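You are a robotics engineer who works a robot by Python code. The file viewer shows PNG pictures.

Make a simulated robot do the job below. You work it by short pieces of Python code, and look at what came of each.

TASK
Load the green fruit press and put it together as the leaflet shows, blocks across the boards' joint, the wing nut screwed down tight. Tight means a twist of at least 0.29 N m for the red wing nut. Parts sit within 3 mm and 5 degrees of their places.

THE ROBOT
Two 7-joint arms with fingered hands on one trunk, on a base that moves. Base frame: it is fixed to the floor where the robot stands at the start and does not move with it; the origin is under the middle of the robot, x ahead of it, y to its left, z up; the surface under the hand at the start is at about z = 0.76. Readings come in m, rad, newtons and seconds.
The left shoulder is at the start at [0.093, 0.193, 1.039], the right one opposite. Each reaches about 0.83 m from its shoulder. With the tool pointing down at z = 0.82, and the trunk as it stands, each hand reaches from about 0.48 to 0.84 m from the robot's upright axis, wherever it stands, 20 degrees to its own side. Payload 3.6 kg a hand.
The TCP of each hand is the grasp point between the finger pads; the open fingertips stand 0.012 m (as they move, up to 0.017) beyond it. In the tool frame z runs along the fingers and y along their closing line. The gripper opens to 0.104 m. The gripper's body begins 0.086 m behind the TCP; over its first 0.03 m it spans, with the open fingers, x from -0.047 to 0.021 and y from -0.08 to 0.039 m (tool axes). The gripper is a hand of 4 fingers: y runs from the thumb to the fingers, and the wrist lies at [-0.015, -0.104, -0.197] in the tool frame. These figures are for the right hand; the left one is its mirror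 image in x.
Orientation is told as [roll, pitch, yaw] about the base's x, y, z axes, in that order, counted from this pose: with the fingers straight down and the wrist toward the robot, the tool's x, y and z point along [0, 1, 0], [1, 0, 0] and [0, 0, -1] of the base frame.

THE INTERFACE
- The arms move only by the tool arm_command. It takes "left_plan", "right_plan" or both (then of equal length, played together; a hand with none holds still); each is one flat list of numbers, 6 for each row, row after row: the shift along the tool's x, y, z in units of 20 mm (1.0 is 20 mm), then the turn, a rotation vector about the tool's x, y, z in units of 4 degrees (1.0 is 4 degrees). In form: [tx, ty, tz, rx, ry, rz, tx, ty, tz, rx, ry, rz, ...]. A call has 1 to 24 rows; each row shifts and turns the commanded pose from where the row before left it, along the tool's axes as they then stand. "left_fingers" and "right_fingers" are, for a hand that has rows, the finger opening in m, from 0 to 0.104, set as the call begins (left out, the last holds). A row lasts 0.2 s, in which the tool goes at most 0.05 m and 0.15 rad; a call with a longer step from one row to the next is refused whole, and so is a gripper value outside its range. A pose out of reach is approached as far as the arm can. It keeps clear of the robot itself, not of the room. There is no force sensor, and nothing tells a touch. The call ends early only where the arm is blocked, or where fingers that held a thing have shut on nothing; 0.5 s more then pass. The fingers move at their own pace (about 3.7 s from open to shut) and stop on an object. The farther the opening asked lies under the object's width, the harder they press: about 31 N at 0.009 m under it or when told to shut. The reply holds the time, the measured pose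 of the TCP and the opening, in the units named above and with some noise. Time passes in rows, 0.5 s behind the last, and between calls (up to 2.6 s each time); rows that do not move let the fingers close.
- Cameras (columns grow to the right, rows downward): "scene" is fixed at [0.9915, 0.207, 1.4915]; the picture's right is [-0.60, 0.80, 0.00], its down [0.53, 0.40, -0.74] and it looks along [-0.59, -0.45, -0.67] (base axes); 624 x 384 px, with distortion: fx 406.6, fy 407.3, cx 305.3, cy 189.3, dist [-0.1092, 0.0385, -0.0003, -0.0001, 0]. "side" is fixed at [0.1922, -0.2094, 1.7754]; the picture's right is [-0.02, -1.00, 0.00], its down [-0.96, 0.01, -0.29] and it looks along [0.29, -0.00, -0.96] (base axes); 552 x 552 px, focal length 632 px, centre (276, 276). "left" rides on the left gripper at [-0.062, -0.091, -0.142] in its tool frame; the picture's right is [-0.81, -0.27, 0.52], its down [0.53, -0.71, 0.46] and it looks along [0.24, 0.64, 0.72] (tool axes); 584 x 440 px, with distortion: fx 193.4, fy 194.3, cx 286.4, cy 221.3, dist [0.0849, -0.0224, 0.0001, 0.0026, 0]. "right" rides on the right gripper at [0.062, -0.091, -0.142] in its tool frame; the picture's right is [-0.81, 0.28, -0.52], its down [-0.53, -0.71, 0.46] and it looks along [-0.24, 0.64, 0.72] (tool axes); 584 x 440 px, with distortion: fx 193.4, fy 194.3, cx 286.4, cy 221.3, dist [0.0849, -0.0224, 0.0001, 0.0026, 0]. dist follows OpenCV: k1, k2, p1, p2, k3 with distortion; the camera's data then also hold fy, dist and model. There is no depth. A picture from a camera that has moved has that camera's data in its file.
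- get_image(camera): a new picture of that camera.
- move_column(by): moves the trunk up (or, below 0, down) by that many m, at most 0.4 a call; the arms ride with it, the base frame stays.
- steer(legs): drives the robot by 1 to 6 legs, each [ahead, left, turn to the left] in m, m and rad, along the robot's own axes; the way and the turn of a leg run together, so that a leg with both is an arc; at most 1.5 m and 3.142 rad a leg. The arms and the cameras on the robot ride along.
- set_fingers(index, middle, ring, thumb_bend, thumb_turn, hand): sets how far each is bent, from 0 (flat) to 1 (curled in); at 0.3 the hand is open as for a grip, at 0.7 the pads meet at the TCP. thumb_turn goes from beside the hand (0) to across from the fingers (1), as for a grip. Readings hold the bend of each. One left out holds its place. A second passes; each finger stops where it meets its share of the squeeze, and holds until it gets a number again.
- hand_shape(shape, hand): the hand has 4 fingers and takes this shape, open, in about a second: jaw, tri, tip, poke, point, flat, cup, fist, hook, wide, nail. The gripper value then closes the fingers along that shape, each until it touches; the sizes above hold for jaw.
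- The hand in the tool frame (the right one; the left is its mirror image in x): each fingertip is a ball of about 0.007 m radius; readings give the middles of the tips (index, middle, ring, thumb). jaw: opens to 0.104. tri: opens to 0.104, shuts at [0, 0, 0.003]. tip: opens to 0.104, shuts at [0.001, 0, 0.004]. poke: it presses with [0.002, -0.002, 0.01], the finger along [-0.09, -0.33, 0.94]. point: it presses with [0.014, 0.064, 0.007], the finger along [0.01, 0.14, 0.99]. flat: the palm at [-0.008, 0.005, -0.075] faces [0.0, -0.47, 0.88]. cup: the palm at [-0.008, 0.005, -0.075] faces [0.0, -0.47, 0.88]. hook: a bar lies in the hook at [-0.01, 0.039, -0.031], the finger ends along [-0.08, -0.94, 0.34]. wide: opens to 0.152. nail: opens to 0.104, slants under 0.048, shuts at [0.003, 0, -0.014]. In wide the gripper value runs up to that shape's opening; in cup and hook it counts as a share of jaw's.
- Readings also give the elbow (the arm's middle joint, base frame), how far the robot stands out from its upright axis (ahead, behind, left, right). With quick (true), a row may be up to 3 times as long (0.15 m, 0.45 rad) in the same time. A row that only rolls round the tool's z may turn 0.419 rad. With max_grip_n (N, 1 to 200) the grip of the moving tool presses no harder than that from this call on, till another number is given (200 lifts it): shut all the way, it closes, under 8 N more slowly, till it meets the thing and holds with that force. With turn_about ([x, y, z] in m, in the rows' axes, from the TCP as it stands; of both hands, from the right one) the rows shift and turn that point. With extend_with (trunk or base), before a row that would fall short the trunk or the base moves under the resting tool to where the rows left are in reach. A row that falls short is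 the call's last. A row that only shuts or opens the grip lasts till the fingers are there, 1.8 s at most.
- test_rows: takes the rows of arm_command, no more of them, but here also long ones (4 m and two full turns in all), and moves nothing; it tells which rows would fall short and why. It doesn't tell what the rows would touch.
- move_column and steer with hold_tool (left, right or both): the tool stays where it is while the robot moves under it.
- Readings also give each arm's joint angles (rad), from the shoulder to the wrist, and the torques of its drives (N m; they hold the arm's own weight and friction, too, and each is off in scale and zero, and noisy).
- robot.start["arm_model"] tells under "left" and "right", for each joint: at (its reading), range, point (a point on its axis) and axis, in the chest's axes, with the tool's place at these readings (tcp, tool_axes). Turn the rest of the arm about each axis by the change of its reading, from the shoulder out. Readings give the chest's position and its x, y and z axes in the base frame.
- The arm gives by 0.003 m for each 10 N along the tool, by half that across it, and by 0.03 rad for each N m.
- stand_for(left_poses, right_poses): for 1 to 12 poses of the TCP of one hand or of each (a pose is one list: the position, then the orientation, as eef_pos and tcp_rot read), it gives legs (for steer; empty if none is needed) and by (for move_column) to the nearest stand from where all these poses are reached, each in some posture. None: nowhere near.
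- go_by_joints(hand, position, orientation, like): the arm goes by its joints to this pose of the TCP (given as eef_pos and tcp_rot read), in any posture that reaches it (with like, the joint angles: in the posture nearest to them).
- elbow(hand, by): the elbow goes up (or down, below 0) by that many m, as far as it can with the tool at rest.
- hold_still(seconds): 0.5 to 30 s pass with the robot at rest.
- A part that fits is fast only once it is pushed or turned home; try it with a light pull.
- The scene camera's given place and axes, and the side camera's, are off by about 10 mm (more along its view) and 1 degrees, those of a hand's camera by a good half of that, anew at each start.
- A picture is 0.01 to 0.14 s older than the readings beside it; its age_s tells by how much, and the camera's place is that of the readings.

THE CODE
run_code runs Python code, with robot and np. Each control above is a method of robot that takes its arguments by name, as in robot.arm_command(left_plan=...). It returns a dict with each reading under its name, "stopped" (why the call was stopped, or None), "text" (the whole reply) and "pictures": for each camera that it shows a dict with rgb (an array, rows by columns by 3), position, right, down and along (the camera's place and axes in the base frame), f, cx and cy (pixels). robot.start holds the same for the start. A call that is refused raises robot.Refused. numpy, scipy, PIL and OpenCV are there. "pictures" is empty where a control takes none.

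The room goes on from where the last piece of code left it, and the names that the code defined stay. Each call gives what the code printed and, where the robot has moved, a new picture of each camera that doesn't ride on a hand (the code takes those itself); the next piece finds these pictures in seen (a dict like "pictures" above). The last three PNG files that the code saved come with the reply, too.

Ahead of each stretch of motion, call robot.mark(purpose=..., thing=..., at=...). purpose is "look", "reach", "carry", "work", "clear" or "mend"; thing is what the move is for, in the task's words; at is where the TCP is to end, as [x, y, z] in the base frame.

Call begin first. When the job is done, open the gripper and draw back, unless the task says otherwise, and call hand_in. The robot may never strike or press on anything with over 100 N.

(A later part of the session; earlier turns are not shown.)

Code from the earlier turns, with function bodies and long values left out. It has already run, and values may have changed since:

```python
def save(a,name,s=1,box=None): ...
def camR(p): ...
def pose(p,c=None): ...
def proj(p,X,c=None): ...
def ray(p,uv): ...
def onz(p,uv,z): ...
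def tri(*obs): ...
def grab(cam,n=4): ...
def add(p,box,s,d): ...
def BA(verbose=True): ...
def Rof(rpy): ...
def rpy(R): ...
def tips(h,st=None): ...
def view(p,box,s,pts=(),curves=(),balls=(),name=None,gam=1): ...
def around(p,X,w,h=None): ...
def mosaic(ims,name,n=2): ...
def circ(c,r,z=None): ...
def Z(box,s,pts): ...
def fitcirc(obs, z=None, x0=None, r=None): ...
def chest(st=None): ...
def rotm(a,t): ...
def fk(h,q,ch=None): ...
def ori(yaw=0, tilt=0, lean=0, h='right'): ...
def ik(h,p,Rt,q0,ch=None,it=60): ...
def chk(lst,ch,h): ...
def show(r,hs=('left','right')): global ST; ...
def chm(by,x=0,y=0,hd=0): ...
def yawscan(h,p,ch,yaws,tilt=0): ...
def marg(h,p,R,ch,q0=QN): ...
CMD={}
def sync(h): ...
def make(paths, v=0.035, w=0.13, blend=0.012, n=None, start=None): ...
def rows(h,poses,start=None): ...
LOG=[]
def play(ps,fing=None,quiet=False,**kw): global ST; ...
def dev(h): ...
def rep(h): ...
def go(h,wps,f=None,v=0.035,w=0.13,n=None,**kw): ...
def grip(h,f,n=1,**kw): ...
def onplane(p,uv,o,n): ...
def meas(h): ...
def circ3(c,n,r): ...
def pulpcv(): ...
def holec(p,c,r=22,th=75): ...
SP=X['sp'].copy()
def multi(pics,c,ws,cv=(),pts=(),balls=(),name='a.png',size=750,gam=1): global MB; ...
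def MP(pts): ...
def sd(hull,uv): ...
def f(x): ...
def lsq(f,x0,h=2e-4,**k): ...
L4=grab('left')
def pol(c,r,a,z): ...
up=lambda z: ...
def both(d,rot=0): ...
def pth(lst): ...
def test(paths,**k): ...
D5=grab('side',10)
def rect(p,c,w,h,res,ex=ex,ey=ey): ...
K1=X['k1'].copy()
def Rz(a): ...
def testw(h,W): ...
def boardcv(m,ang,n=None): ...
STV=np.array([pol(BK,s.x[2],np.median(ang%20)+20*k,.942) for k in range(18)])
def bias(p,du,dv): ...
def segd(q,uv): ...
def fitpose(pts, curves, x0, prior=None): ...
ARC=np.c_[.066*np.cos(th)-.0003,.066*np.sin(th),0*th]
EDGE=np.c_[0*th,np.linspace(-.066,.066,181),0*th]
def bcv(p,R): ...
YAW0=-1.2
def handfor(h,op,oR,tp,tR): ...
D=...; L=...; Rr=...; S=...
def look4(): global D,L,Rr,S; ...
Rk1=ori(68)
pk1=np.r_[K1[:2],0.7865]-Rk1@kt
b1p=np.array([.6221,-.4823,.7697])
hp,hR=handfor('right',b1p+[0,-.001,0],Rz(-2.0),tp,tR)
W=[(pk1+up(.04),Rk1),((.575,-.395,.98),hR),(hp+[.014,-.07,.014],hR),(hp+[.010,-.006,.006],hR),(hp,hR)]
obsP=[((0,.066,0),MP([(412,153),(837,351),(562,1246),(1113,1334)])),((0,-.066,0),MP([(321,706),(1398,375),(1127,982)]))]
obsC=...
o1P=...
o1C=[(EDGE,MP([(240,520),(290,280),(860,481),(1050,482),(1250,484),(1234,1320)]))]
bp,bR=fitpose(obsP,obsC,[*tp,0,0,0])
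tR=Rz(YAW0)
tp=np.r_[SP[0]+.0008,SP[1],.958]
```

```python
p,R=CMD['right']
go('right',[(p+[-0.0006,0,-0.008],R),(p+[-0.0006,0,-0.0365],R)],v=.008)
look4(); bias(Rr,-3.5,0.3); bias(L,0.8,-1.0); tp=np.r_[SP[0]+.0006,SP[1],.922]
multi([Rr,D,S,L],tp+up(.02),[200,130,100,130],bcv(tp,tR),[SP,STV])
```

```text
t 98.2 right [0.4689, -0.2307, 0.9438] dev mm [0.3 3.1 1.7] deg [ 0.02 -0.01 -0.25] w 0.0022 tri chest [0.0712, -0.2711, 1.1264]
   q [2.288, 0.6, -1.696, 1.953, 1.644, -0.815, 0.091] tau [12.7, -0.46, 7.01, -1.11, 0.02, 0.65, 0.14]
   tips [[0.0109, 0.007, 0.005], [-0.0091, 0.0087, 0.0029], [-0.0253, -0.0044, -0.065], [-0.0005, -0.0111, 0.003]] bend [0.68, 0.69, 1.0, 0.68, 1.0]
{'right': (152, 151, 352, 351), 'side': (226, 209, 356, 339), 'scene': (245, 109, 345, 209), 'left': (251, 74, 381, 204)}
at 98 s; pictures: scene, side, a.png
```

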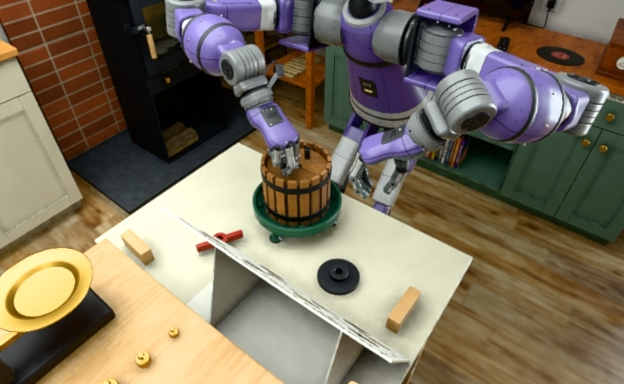

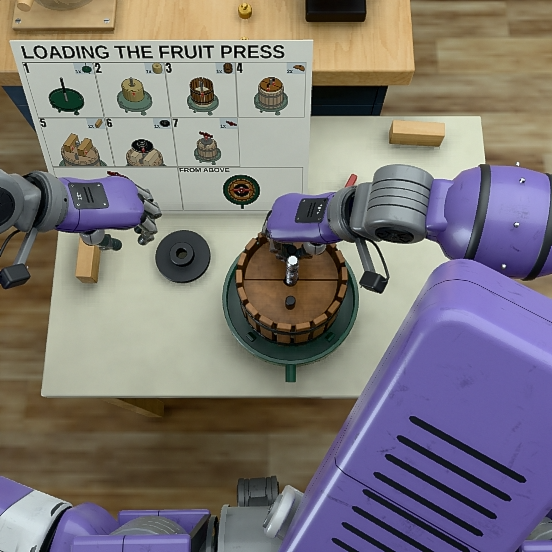

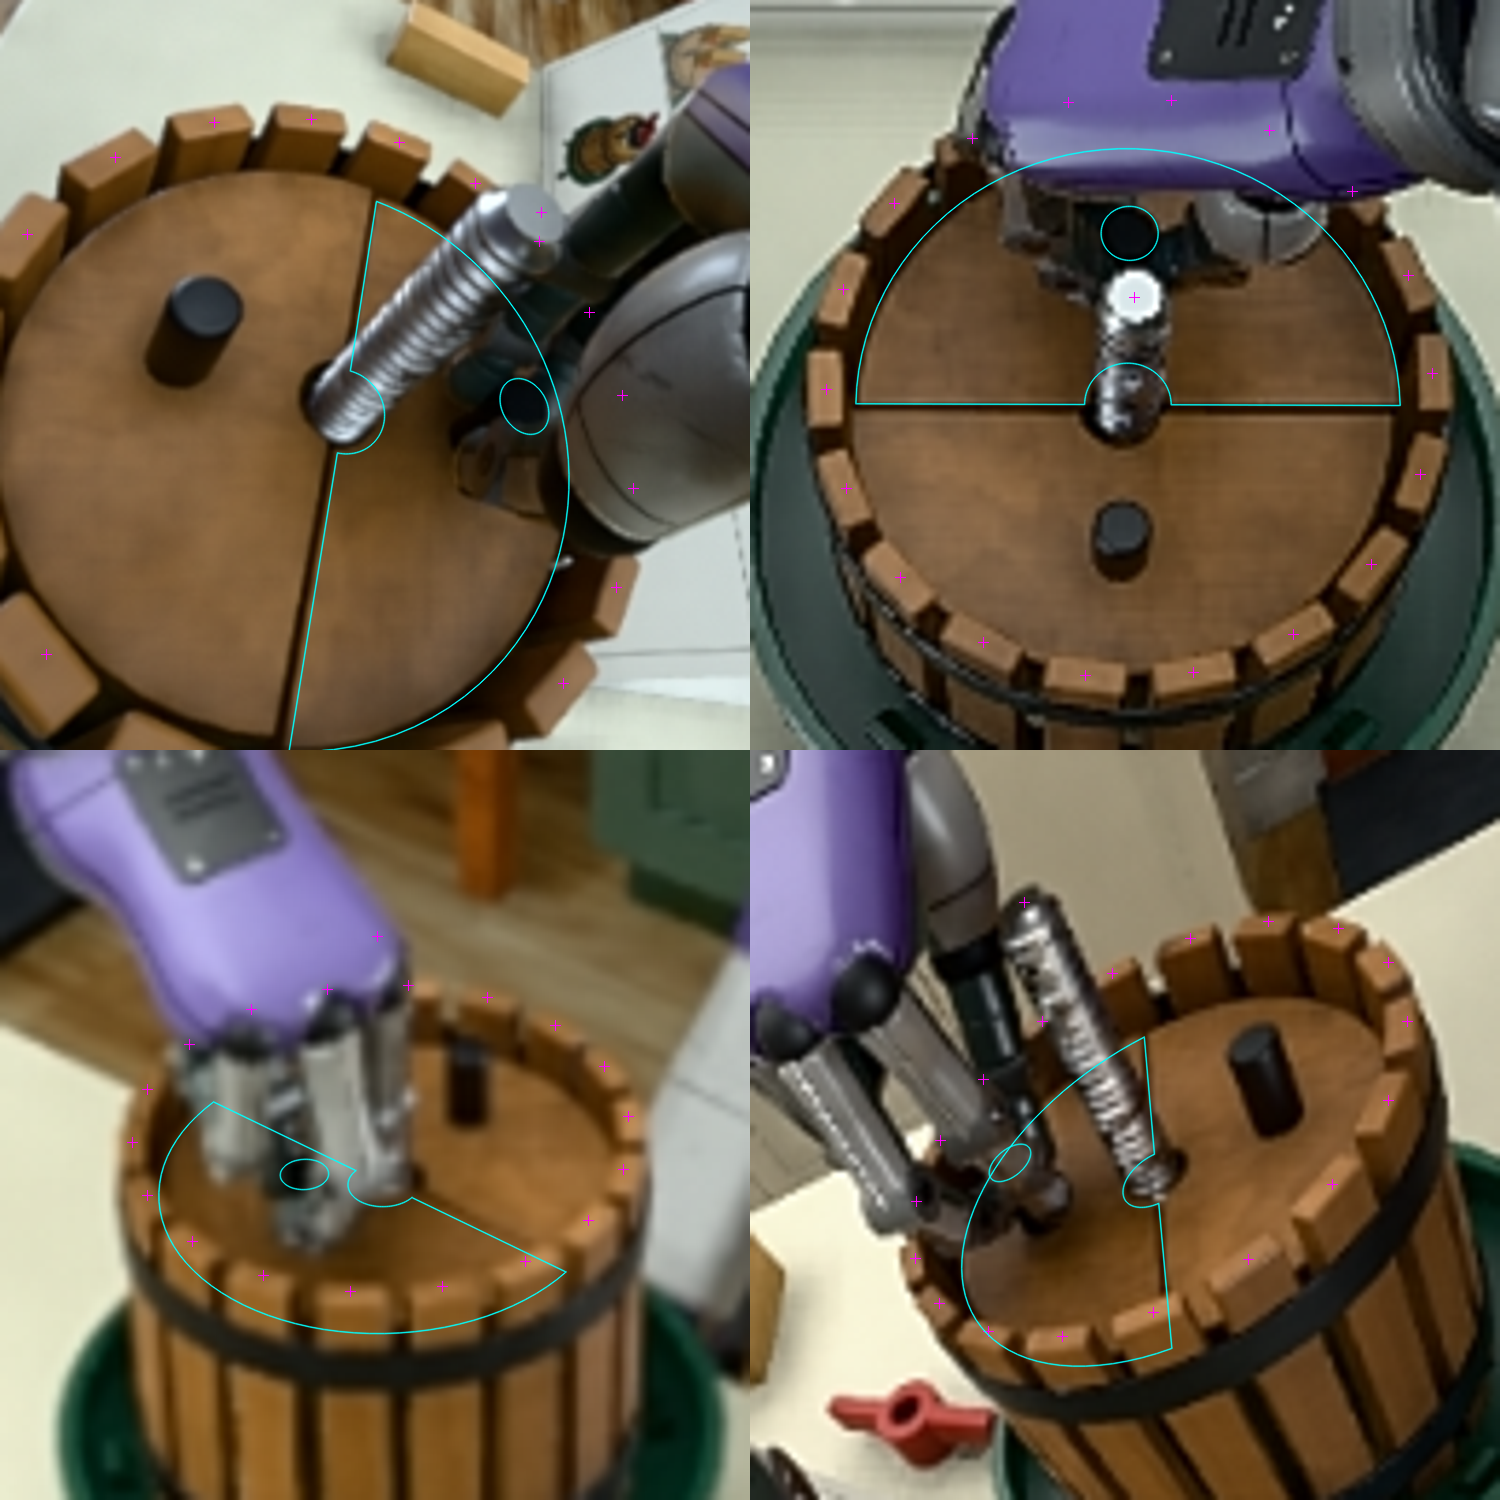

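```python
st4=LOG[[i for i,(c,r) in enumerate(LOG) if abs(r['t']-30.2)<.2][0]][1]
p4,R4_=np.array(st4['right_eef_pos']),Rof(st4['right_tcp_rot'])
Rb=ori(0,-25); loc=lambda Q:p4+(Q-np.array([0,-.0305,.955]))@Rb@R4_.T
cv=[loc(circ((0,0),.008,z)) for z in (.96,.98,1.003)]+[loc(circ((0,0),.0055,1.0086))]
view(L4,(210,0,330,160),7,curves=cv,name='a.png')
ch=chest()
print([(t,round(marg('right',(.7385,-.459,.793),ori(85,t),ch)[0],2)) for t in (-20,-22,-24,-26,-28,-30)])
cr=[onz(D5,uv,.7985) for uv in Z((370,110),7,[(163,70),(525,93),(523,181),(160,158)])]; print(np.array(cr),np.mean(cr,0))
cr0=[onz(D5,uv,.7593) for uv in Z((370,110),7,[(136,234),(490,256)])]; print(cr0)
view(D5,(65,215,115,295),12,name='b.png');
```

```text
[(-20, np.float64(-0.06)), (-22, np.float64(-0.02)), (-24, np.float64(0.4)), (-26, np.float64(0.52)), (-28, np.float64(0.61)), (-30, np.float64(0.69))]
[[ 0.7555 -0.4161  0.7985]
 [ 0.7475 -0.5048  0.7985]
 [ 0.7233 -0.5021  0.7985]
 [ 0.7313 -0.4137  0.7985]] [ 0.7394 -0.4592  0.7985]
[array([ 0.7316, -0.4144,  0.7593]), array([ 0.7238, -0.5037,  0.7593])]
at 98 s; pictures: a.png, b.png
```

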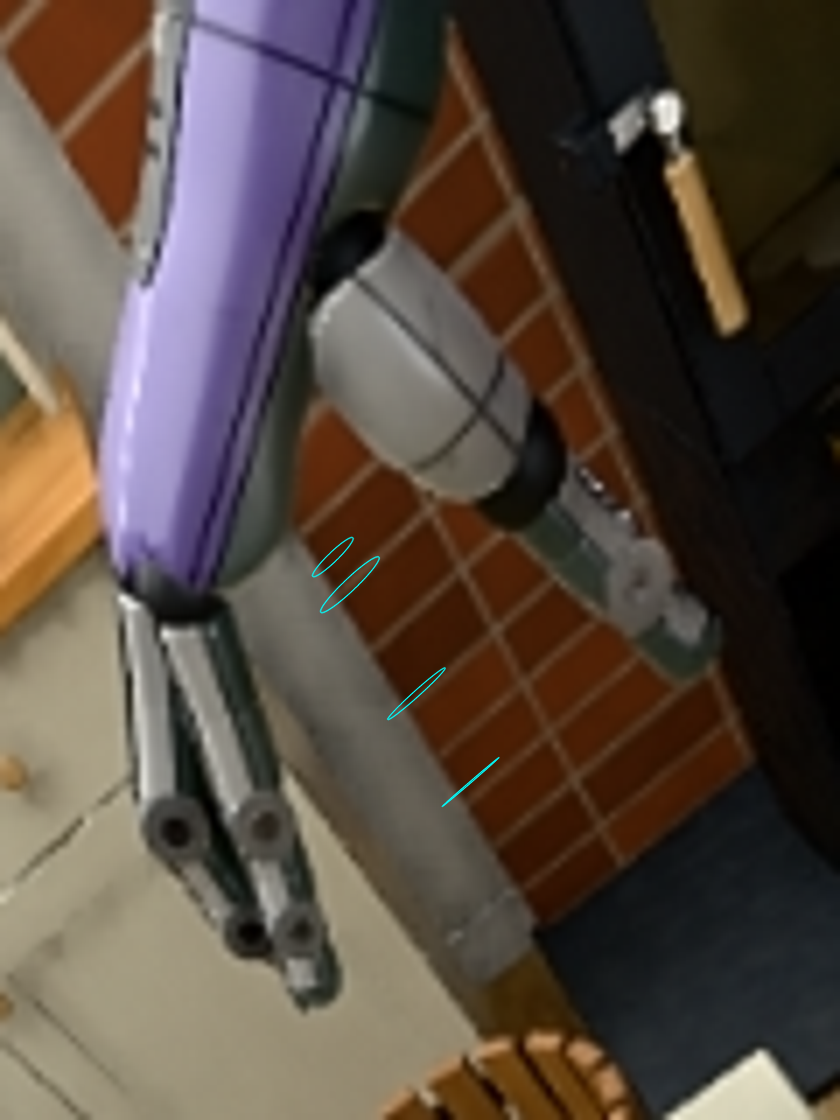

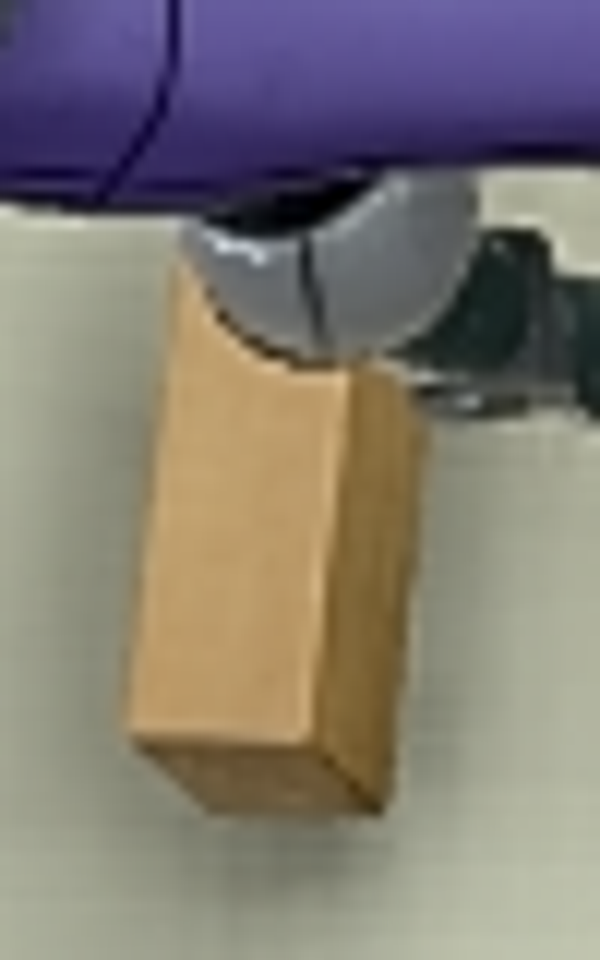

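```python
p,R=CMD['right']
robot.mark(purpose='clear',thing='second half board',at=(p+up(.05)).tolist())
grip('right',0.019,quiet=True)
CMD['right']=(p+[0,.0012,0],R); p=CMD['right'][0]
BR=np.array([.7394,-.4592,.7992]); Rb=ori(84.8,-25); bt=np.array([-0.0004,0,0.003]); pb=BR-up(.0095)-Rb@bt
W=[(p+[.003,0,.04],R),((.55,-.31,.975),ori(72,-6)),(pb+[-.025,0,.075],ori(83,-25)),(pb+[-.004,0,.027],Rb)]
if testw('right',W+[(pb,Rb)]):
    robot.mark(purpose='reach',thing='block',at=pb.tolist())
    go('right',W,v=[.018,.035,.035,.018],f=0.104)
    def boxcv(p,R):
        c=np.array([[.045,.012,0],[.045,-.012,0],[-.045,-.012,0],[-.045,.012,0],[.045,.012,0]]); return [p+c@R.T,p+(c-[0,0,.04])@R.T]+[p+np.array([q,q-[0,0,.04]])@R.T for q in c[:4]]
    look4(); bias(Rr,-1.8,0)
    multi([Rr,D,S],BR,[200,110,90],boxcv(BR,Rz(84.8)),balls=tips('right'))
    view(D,(226,210,356,340),8,curves=bcv(np.r_[SP[0]-.0005,SP[1],.922],Rz(180+YAW0))+bcv(np.r_[SP[0]+.0005,SP[1],.922],Rz(YAW0)),name='b.png')
```

```text
every row is in reach
t 103.2 right [0.7334, -0.4597, 0.82] dev mm [-0.4 -0.6  0.8] deg [ 0.12  0.01 -0.  ] w 0.1022 tri chest [0.0713, -0.271, 1.1264]
   q [1.871, 0.483, -1.386, 0.686, 2.018, -0.946, -1.686] tau [17.98, 0.83, 4.77, 0.92, 0.57, 0.43, 0.25]
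   tips [[0.0088, 0.0578, 0.0033], [-0.0092, 0.059, 0.0042], [-0.0249, -0.007, -0.0554], [0.0003, -0.0604, 0.0018]] bend [0.3, 0.3, 0.95, 0.3, 0.97]
{'right': (172, 166, 372, 366), 'side': (364, 72, 474, 182), 'scene': (90, 196, 180, 286)}
at 103 s; pictures: scene, side, a.png, b.png
```

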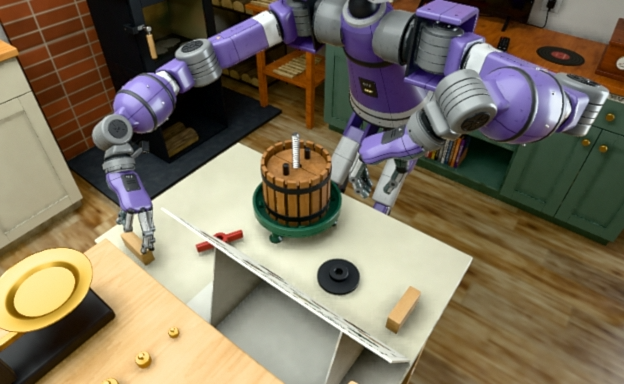

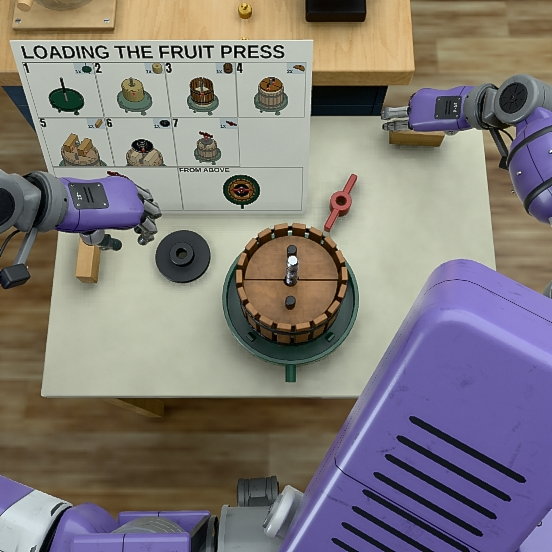

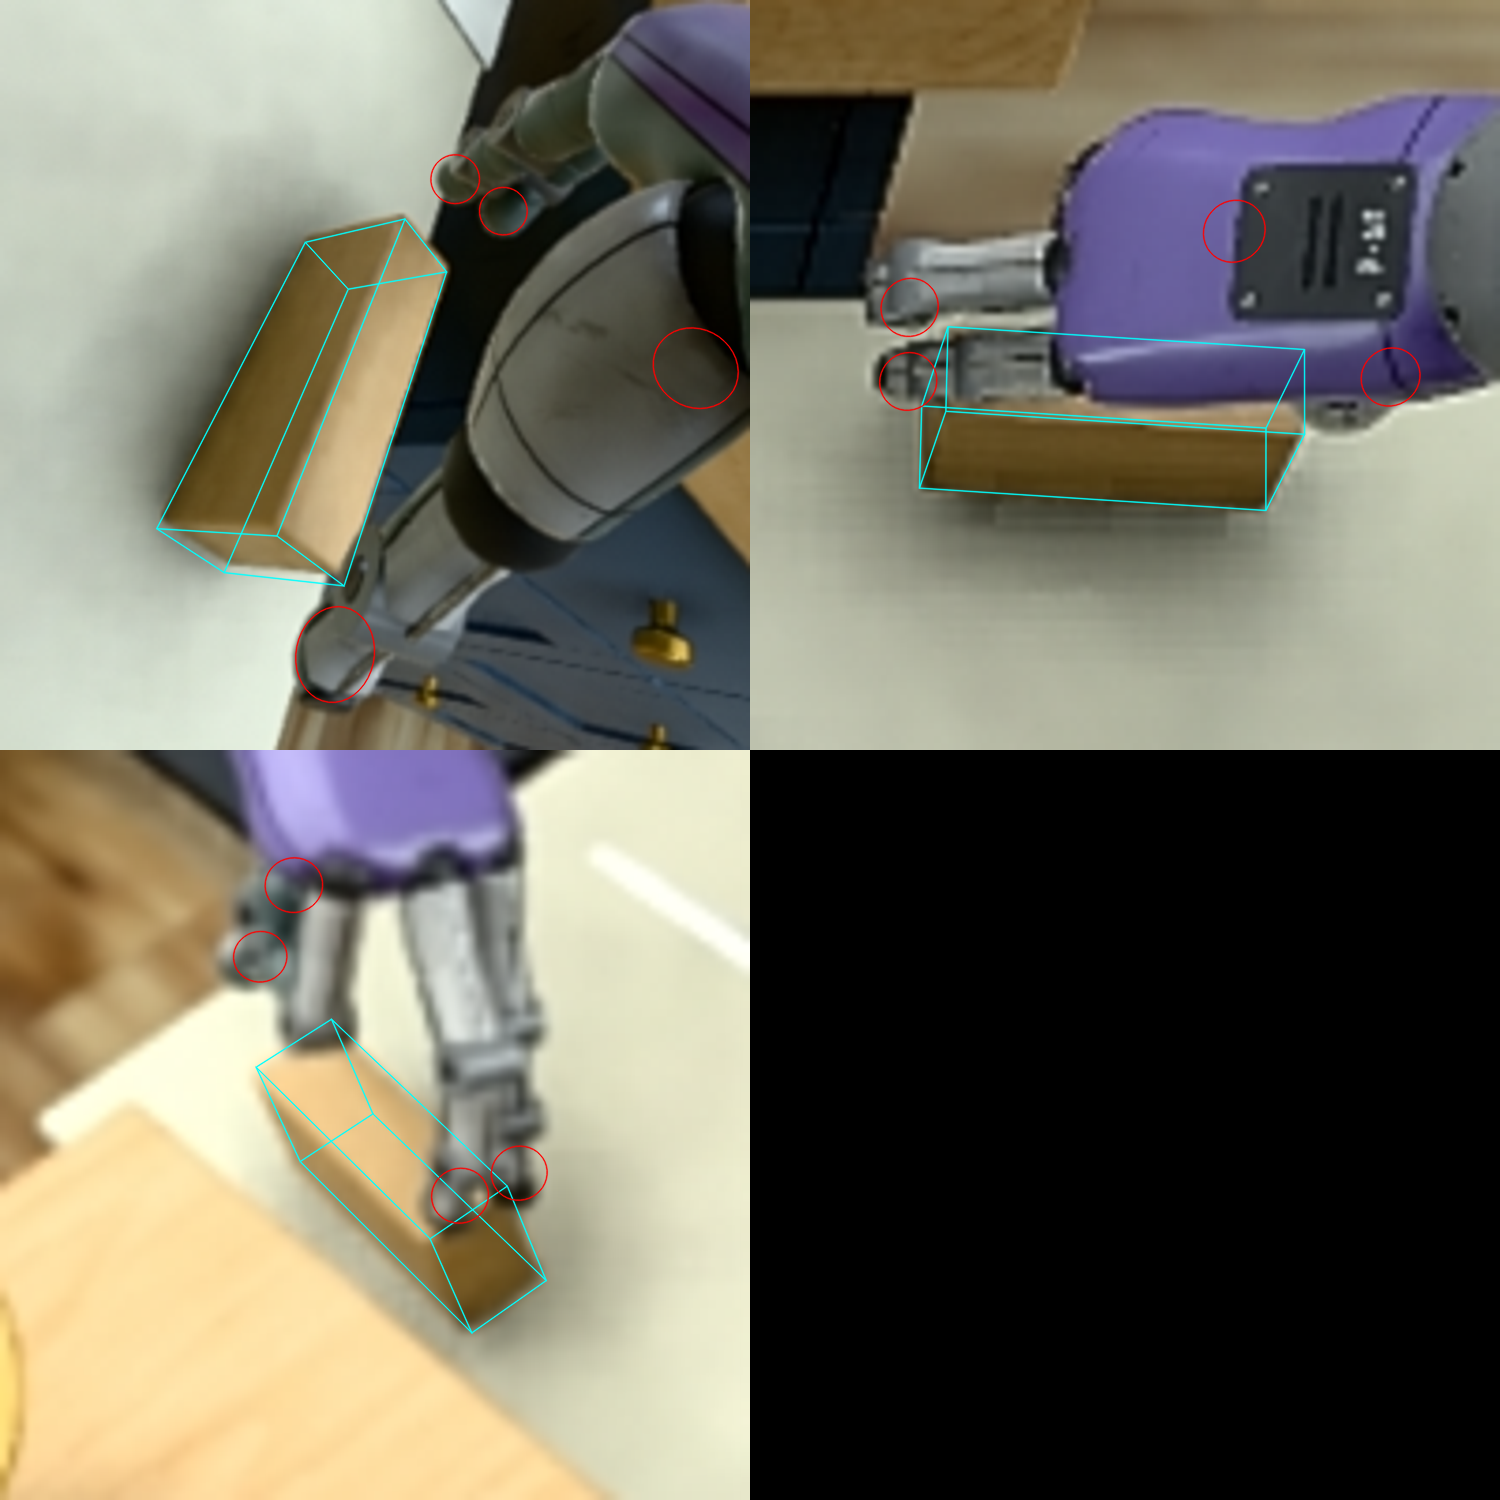

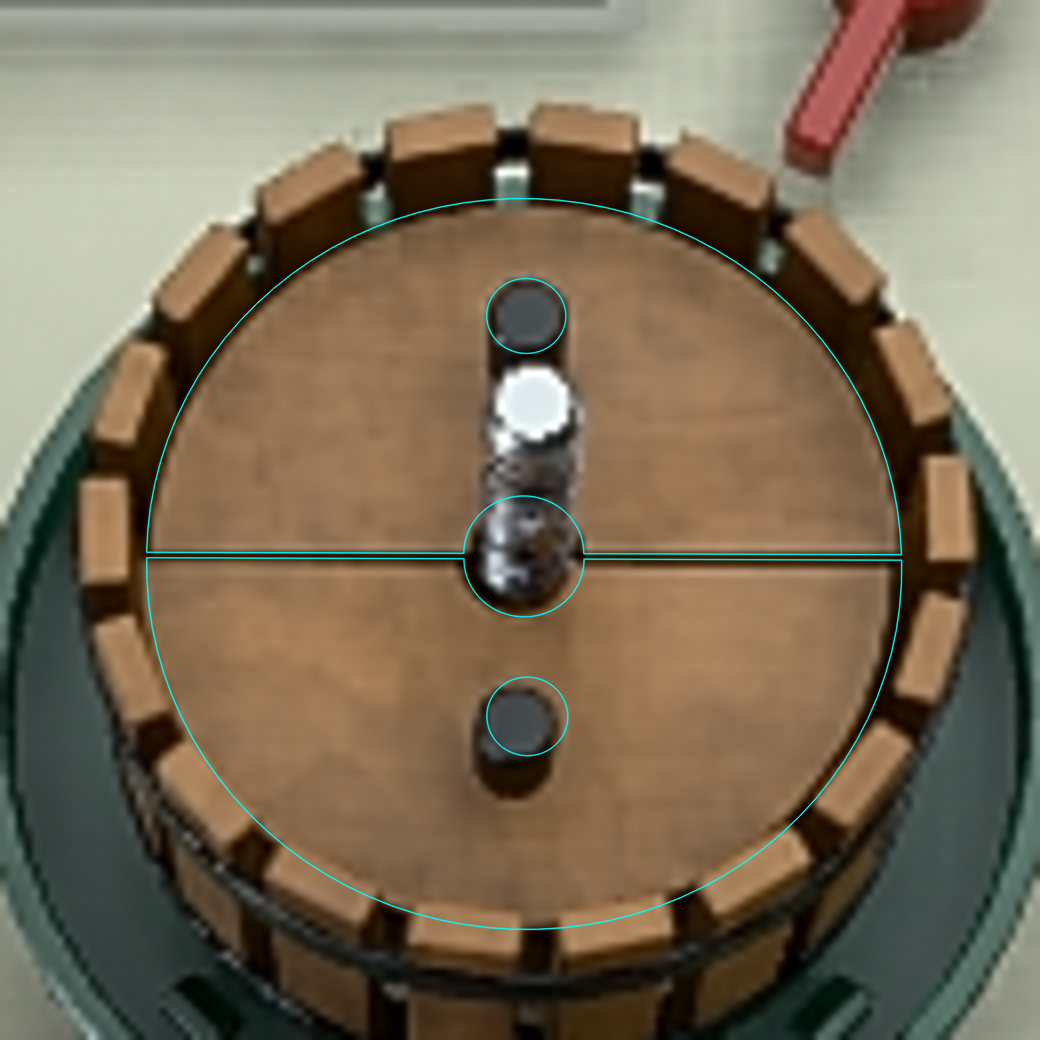

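```python
pb=pb+[-0.0005,0.0006,-0.002]
go('right',[(pb+up(.012),Rb),(pb,Rb)],v=.012,quiet=True)
grip('right',0.07,max_grip_n=10)
look4(); bias(Rr,-1.8,0)
multi([Rr,D,S],BR,[200,110,90],boxcv(BR,Rz(84.8)),balls=tips('right'))
```

```text
t 105.9 right [0.7374, -0.4587, 0.7912] dev mm [ 0.1 -0.2  1. ] deg [ 0.04 -0.16 -0.12] w 0.0849 tri chest [0.0713, -0.271, 1.1264]
   q [1.824, 0.415, -1.347, 0.552, 2.028, -0.948, -1.785] tau [17.99, 0.36, 4.48, 0.38, 0.66, 0.34, 0.14]
   tips [[0.008, 0.0499, 0.0041], [-0.0086, 0.0494, 0.004], [-0.0256, -0.0069, -0.0602], [0.0009, -0.0513, 0.003]] bend [0.38, 0.37, 0.99, 0.37, 0.98]
{'right': (196, 162, 396, 362), 'side': (364, 72, 474, 182), 'scene': (90, 196, 180, 286)}
at 106 s; pictures: scene, side, a.png
```

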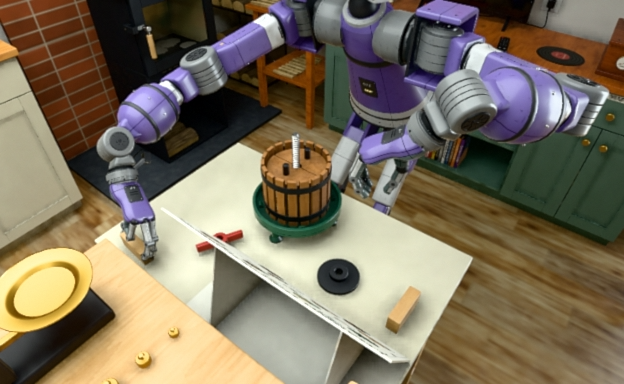

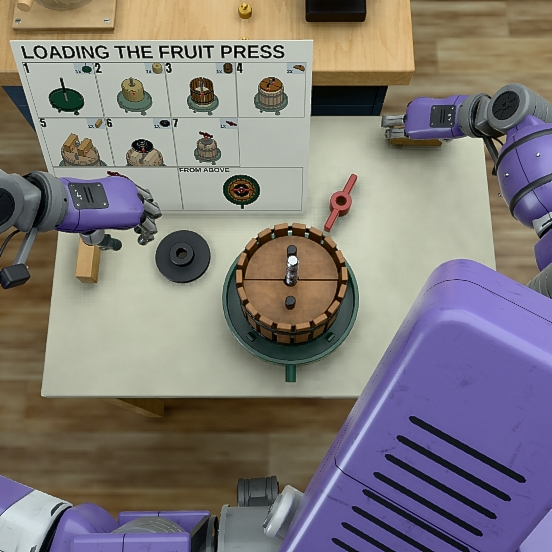

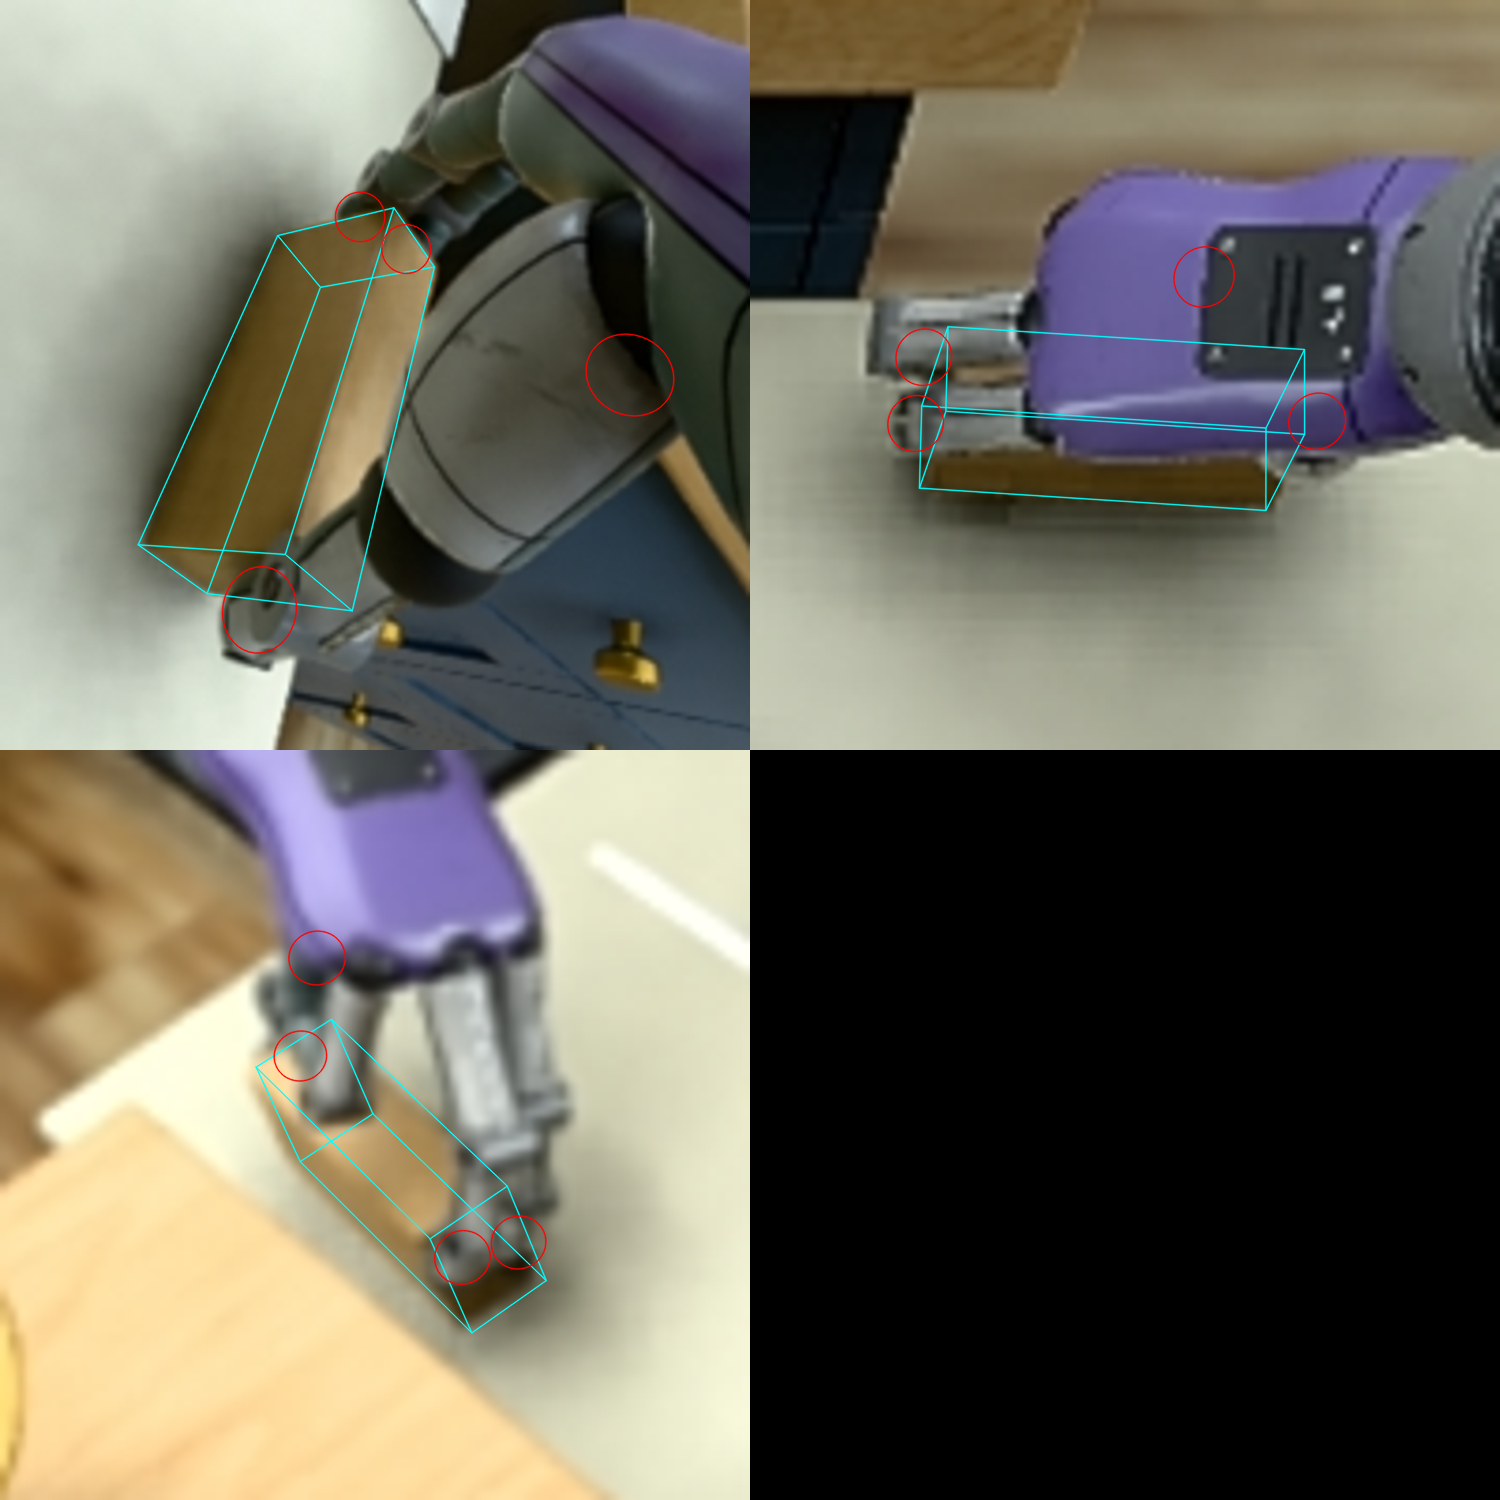

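```python
HB=0.039
def boxcv(p,R):
    c=np.array([[.045,.012,0],[.045,-.012,0],[-.045,-.012,0],[-.045,.012,0],[.045,.012,0]]); return [p+c@R.T,p+(c-[0,0,HB])@R.T]+[p+np.array([q,q-[0,0,HB]])@R.T for q in c[:4]]
C0=np.r_[SP[:2]+[.0002,-.0001],0]
TR=C0+Rz(YAW0)@[0,-.0305,.922+HB]; TL=C0+Rz(YAW0)@[0,.0305,.922+HB]
tp=TR+up(.028); tR=Rz(YAW0)
hp,hR=handfor('right',np.r_[BR[0],BR[1]-.001,.7593+HB-.001],Rz(84.8),tp,tR)
W=[(pb+[-.005,0,.04],Rb),((.62,-.41,.96),Rz(-35)@Rb),((.49,-.33,1.025),Rz(-72)@Rb),(hp+[.003,-.012,.03],hR),(hp,hR)]
if testw('right',W+[(hp-up(.03),hR)]):
    robot.mark(purpose='carry',thing='block',at=(hp-up(.028)).tolist())
    go('right',W,v=[.02,.038,.038,.03,.012])
    look4(); bias(Rr,-1.8,0); bias(L,0.8,-1.0)
    multi([Rr,D,S,L],tp-up(.02),[220,130,100,130],boxcv(tp,tR),[SP,STV])
```

```text
every row is in reach
t 110.2 right [0.4384, -0.259, 0.9808] dev mm [ 1.2 -0.3 -1.1] deg [ 0.19 -0.12  0.05] w 0.086 tri chest [0.0714, -0.271, 1.1261]
   q [2.599, 0.084, -1.791, 2.005, 1.408, -1.778, 1.712] tau [12.45, 2.4, 5.93, -2.96, -0.46, -0.48, 0.12]
   tips [[0.0086, 0.0491, 0.0045], [-0.0086, 0.0494, 0.004], [-0.0242, -0.005, -0.0658], [-0.001, -0.0522, 0.003]] bend [0.38, 0.37, 1.0, 0.36, 0.99]
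{'right': (166, 156, 386, 376), 'side': (250, 204, 380, 334), 'scene': (234, 94, 334, 194), 'left': (244, 47, 374, 177)}
at 110 s; pictures: scene, side, a.png
```

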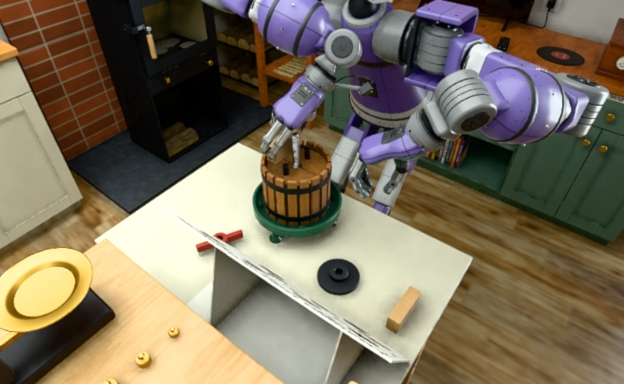

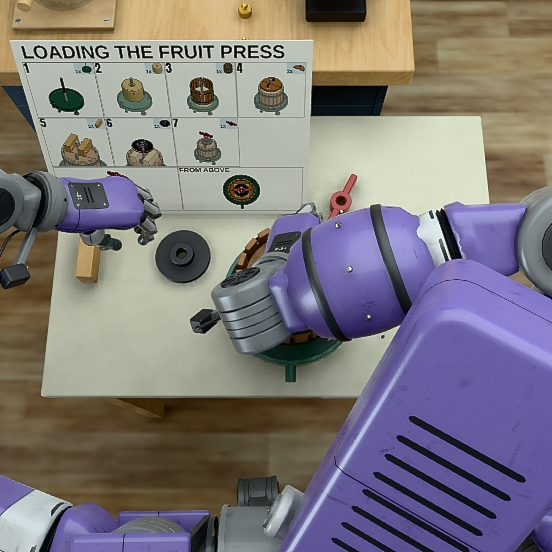

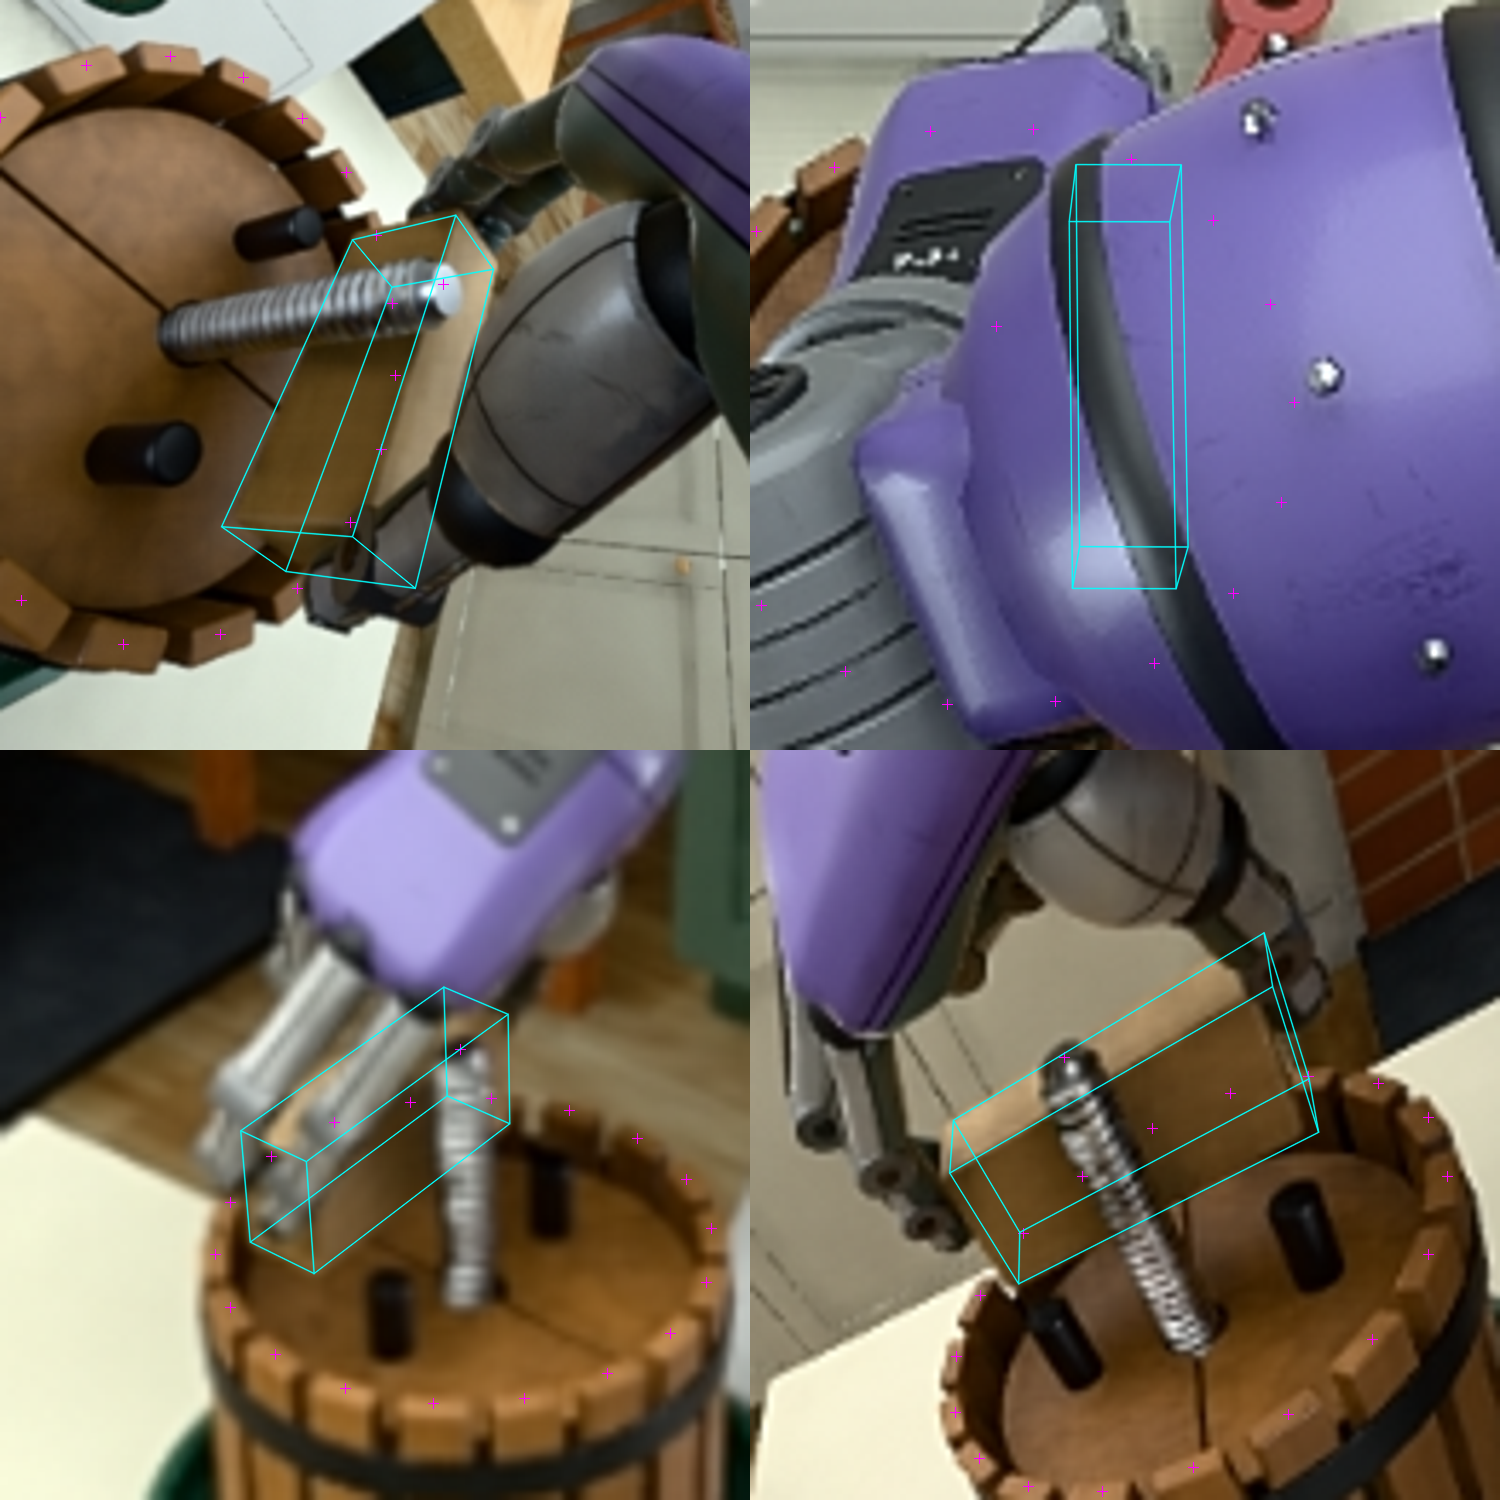

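```python
a_,b_=.045,.012
obsP=[((a_,b_,-HB),MP([(353,241),(1011,1289),(313,1278)])),((-a_,b_,-HB),MP([(228,524),(1306,1141)])),((a_,b_,0),MP([(457,216),(942,1183)])),((a_,-b_,0),MP([(497,266),(945,1130)])),((-a_,b_,0),MP([(1255,1003)]))]
line=lambda A,B:np.linspace(A,B,60)
obsC=[(line((-a_,b_,0),(a_,b_,0)),MP([(375,490)]))]
bias(Rr,-2.3,0.5)
bp,bR=fitpose(obsP,obsC,[*tp,0,0,np.radians(YAW0)],prior=[.01,.01,.01,.03,.03,.05])
tp=TR+up(.004)
w=handfor('right',bp,bR,tp,tR)
go('right',[(w[0]+up(.012),w[1]),w],v=.007,w=.04)
look4(); bias(Rr,-2.3,0.5); bias(L,0.8,-1.0)
multi([Rr,D,S,L],tp-up(.005),[240,130,100,130],boxcv(tp,tR),[SP,STV])
```

```text
rel mm [  3.  -33.9] z 0.9871 tilt,yaw deg [ 0.5 -0.1 -0.1] rms 0.75 sd [0.3 0.6 0.6] [0.7 0.6 0.7]
t 111.6 right [0.4342, -0.2552, 0.9591] dev mm [ 0.3  0.2 -0.7] deg [ 0.05 -0.09  0.2 ] w 0.086 tri chest [0.0713, -0.2711, 1.1261]
   q [2.559, 0.047, -1.824, 1.997, 1.386, -1.782, 1.761] tau [11.97, 1.27, 5.17, -3.24, -0.5, -0.51, 0.21]
   tips [[0.0086, 0.0491, 0.0045], [-0.0086, 0.0494, 0.004], [-0.0242, -0.005, -0.0658], [0.0014, -0.0513, 0.0027]] bend [0.38, 0.37, 1.0, 0.36, 0.98]
{'right': (168, 144, 408, 384), 'side': (249, 206, 379, 336), 'scene': (234, 97, 334, 197), 'left': (246, 52, 376, 182)}
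at 112 s; pictures: scene, side, a.png
```

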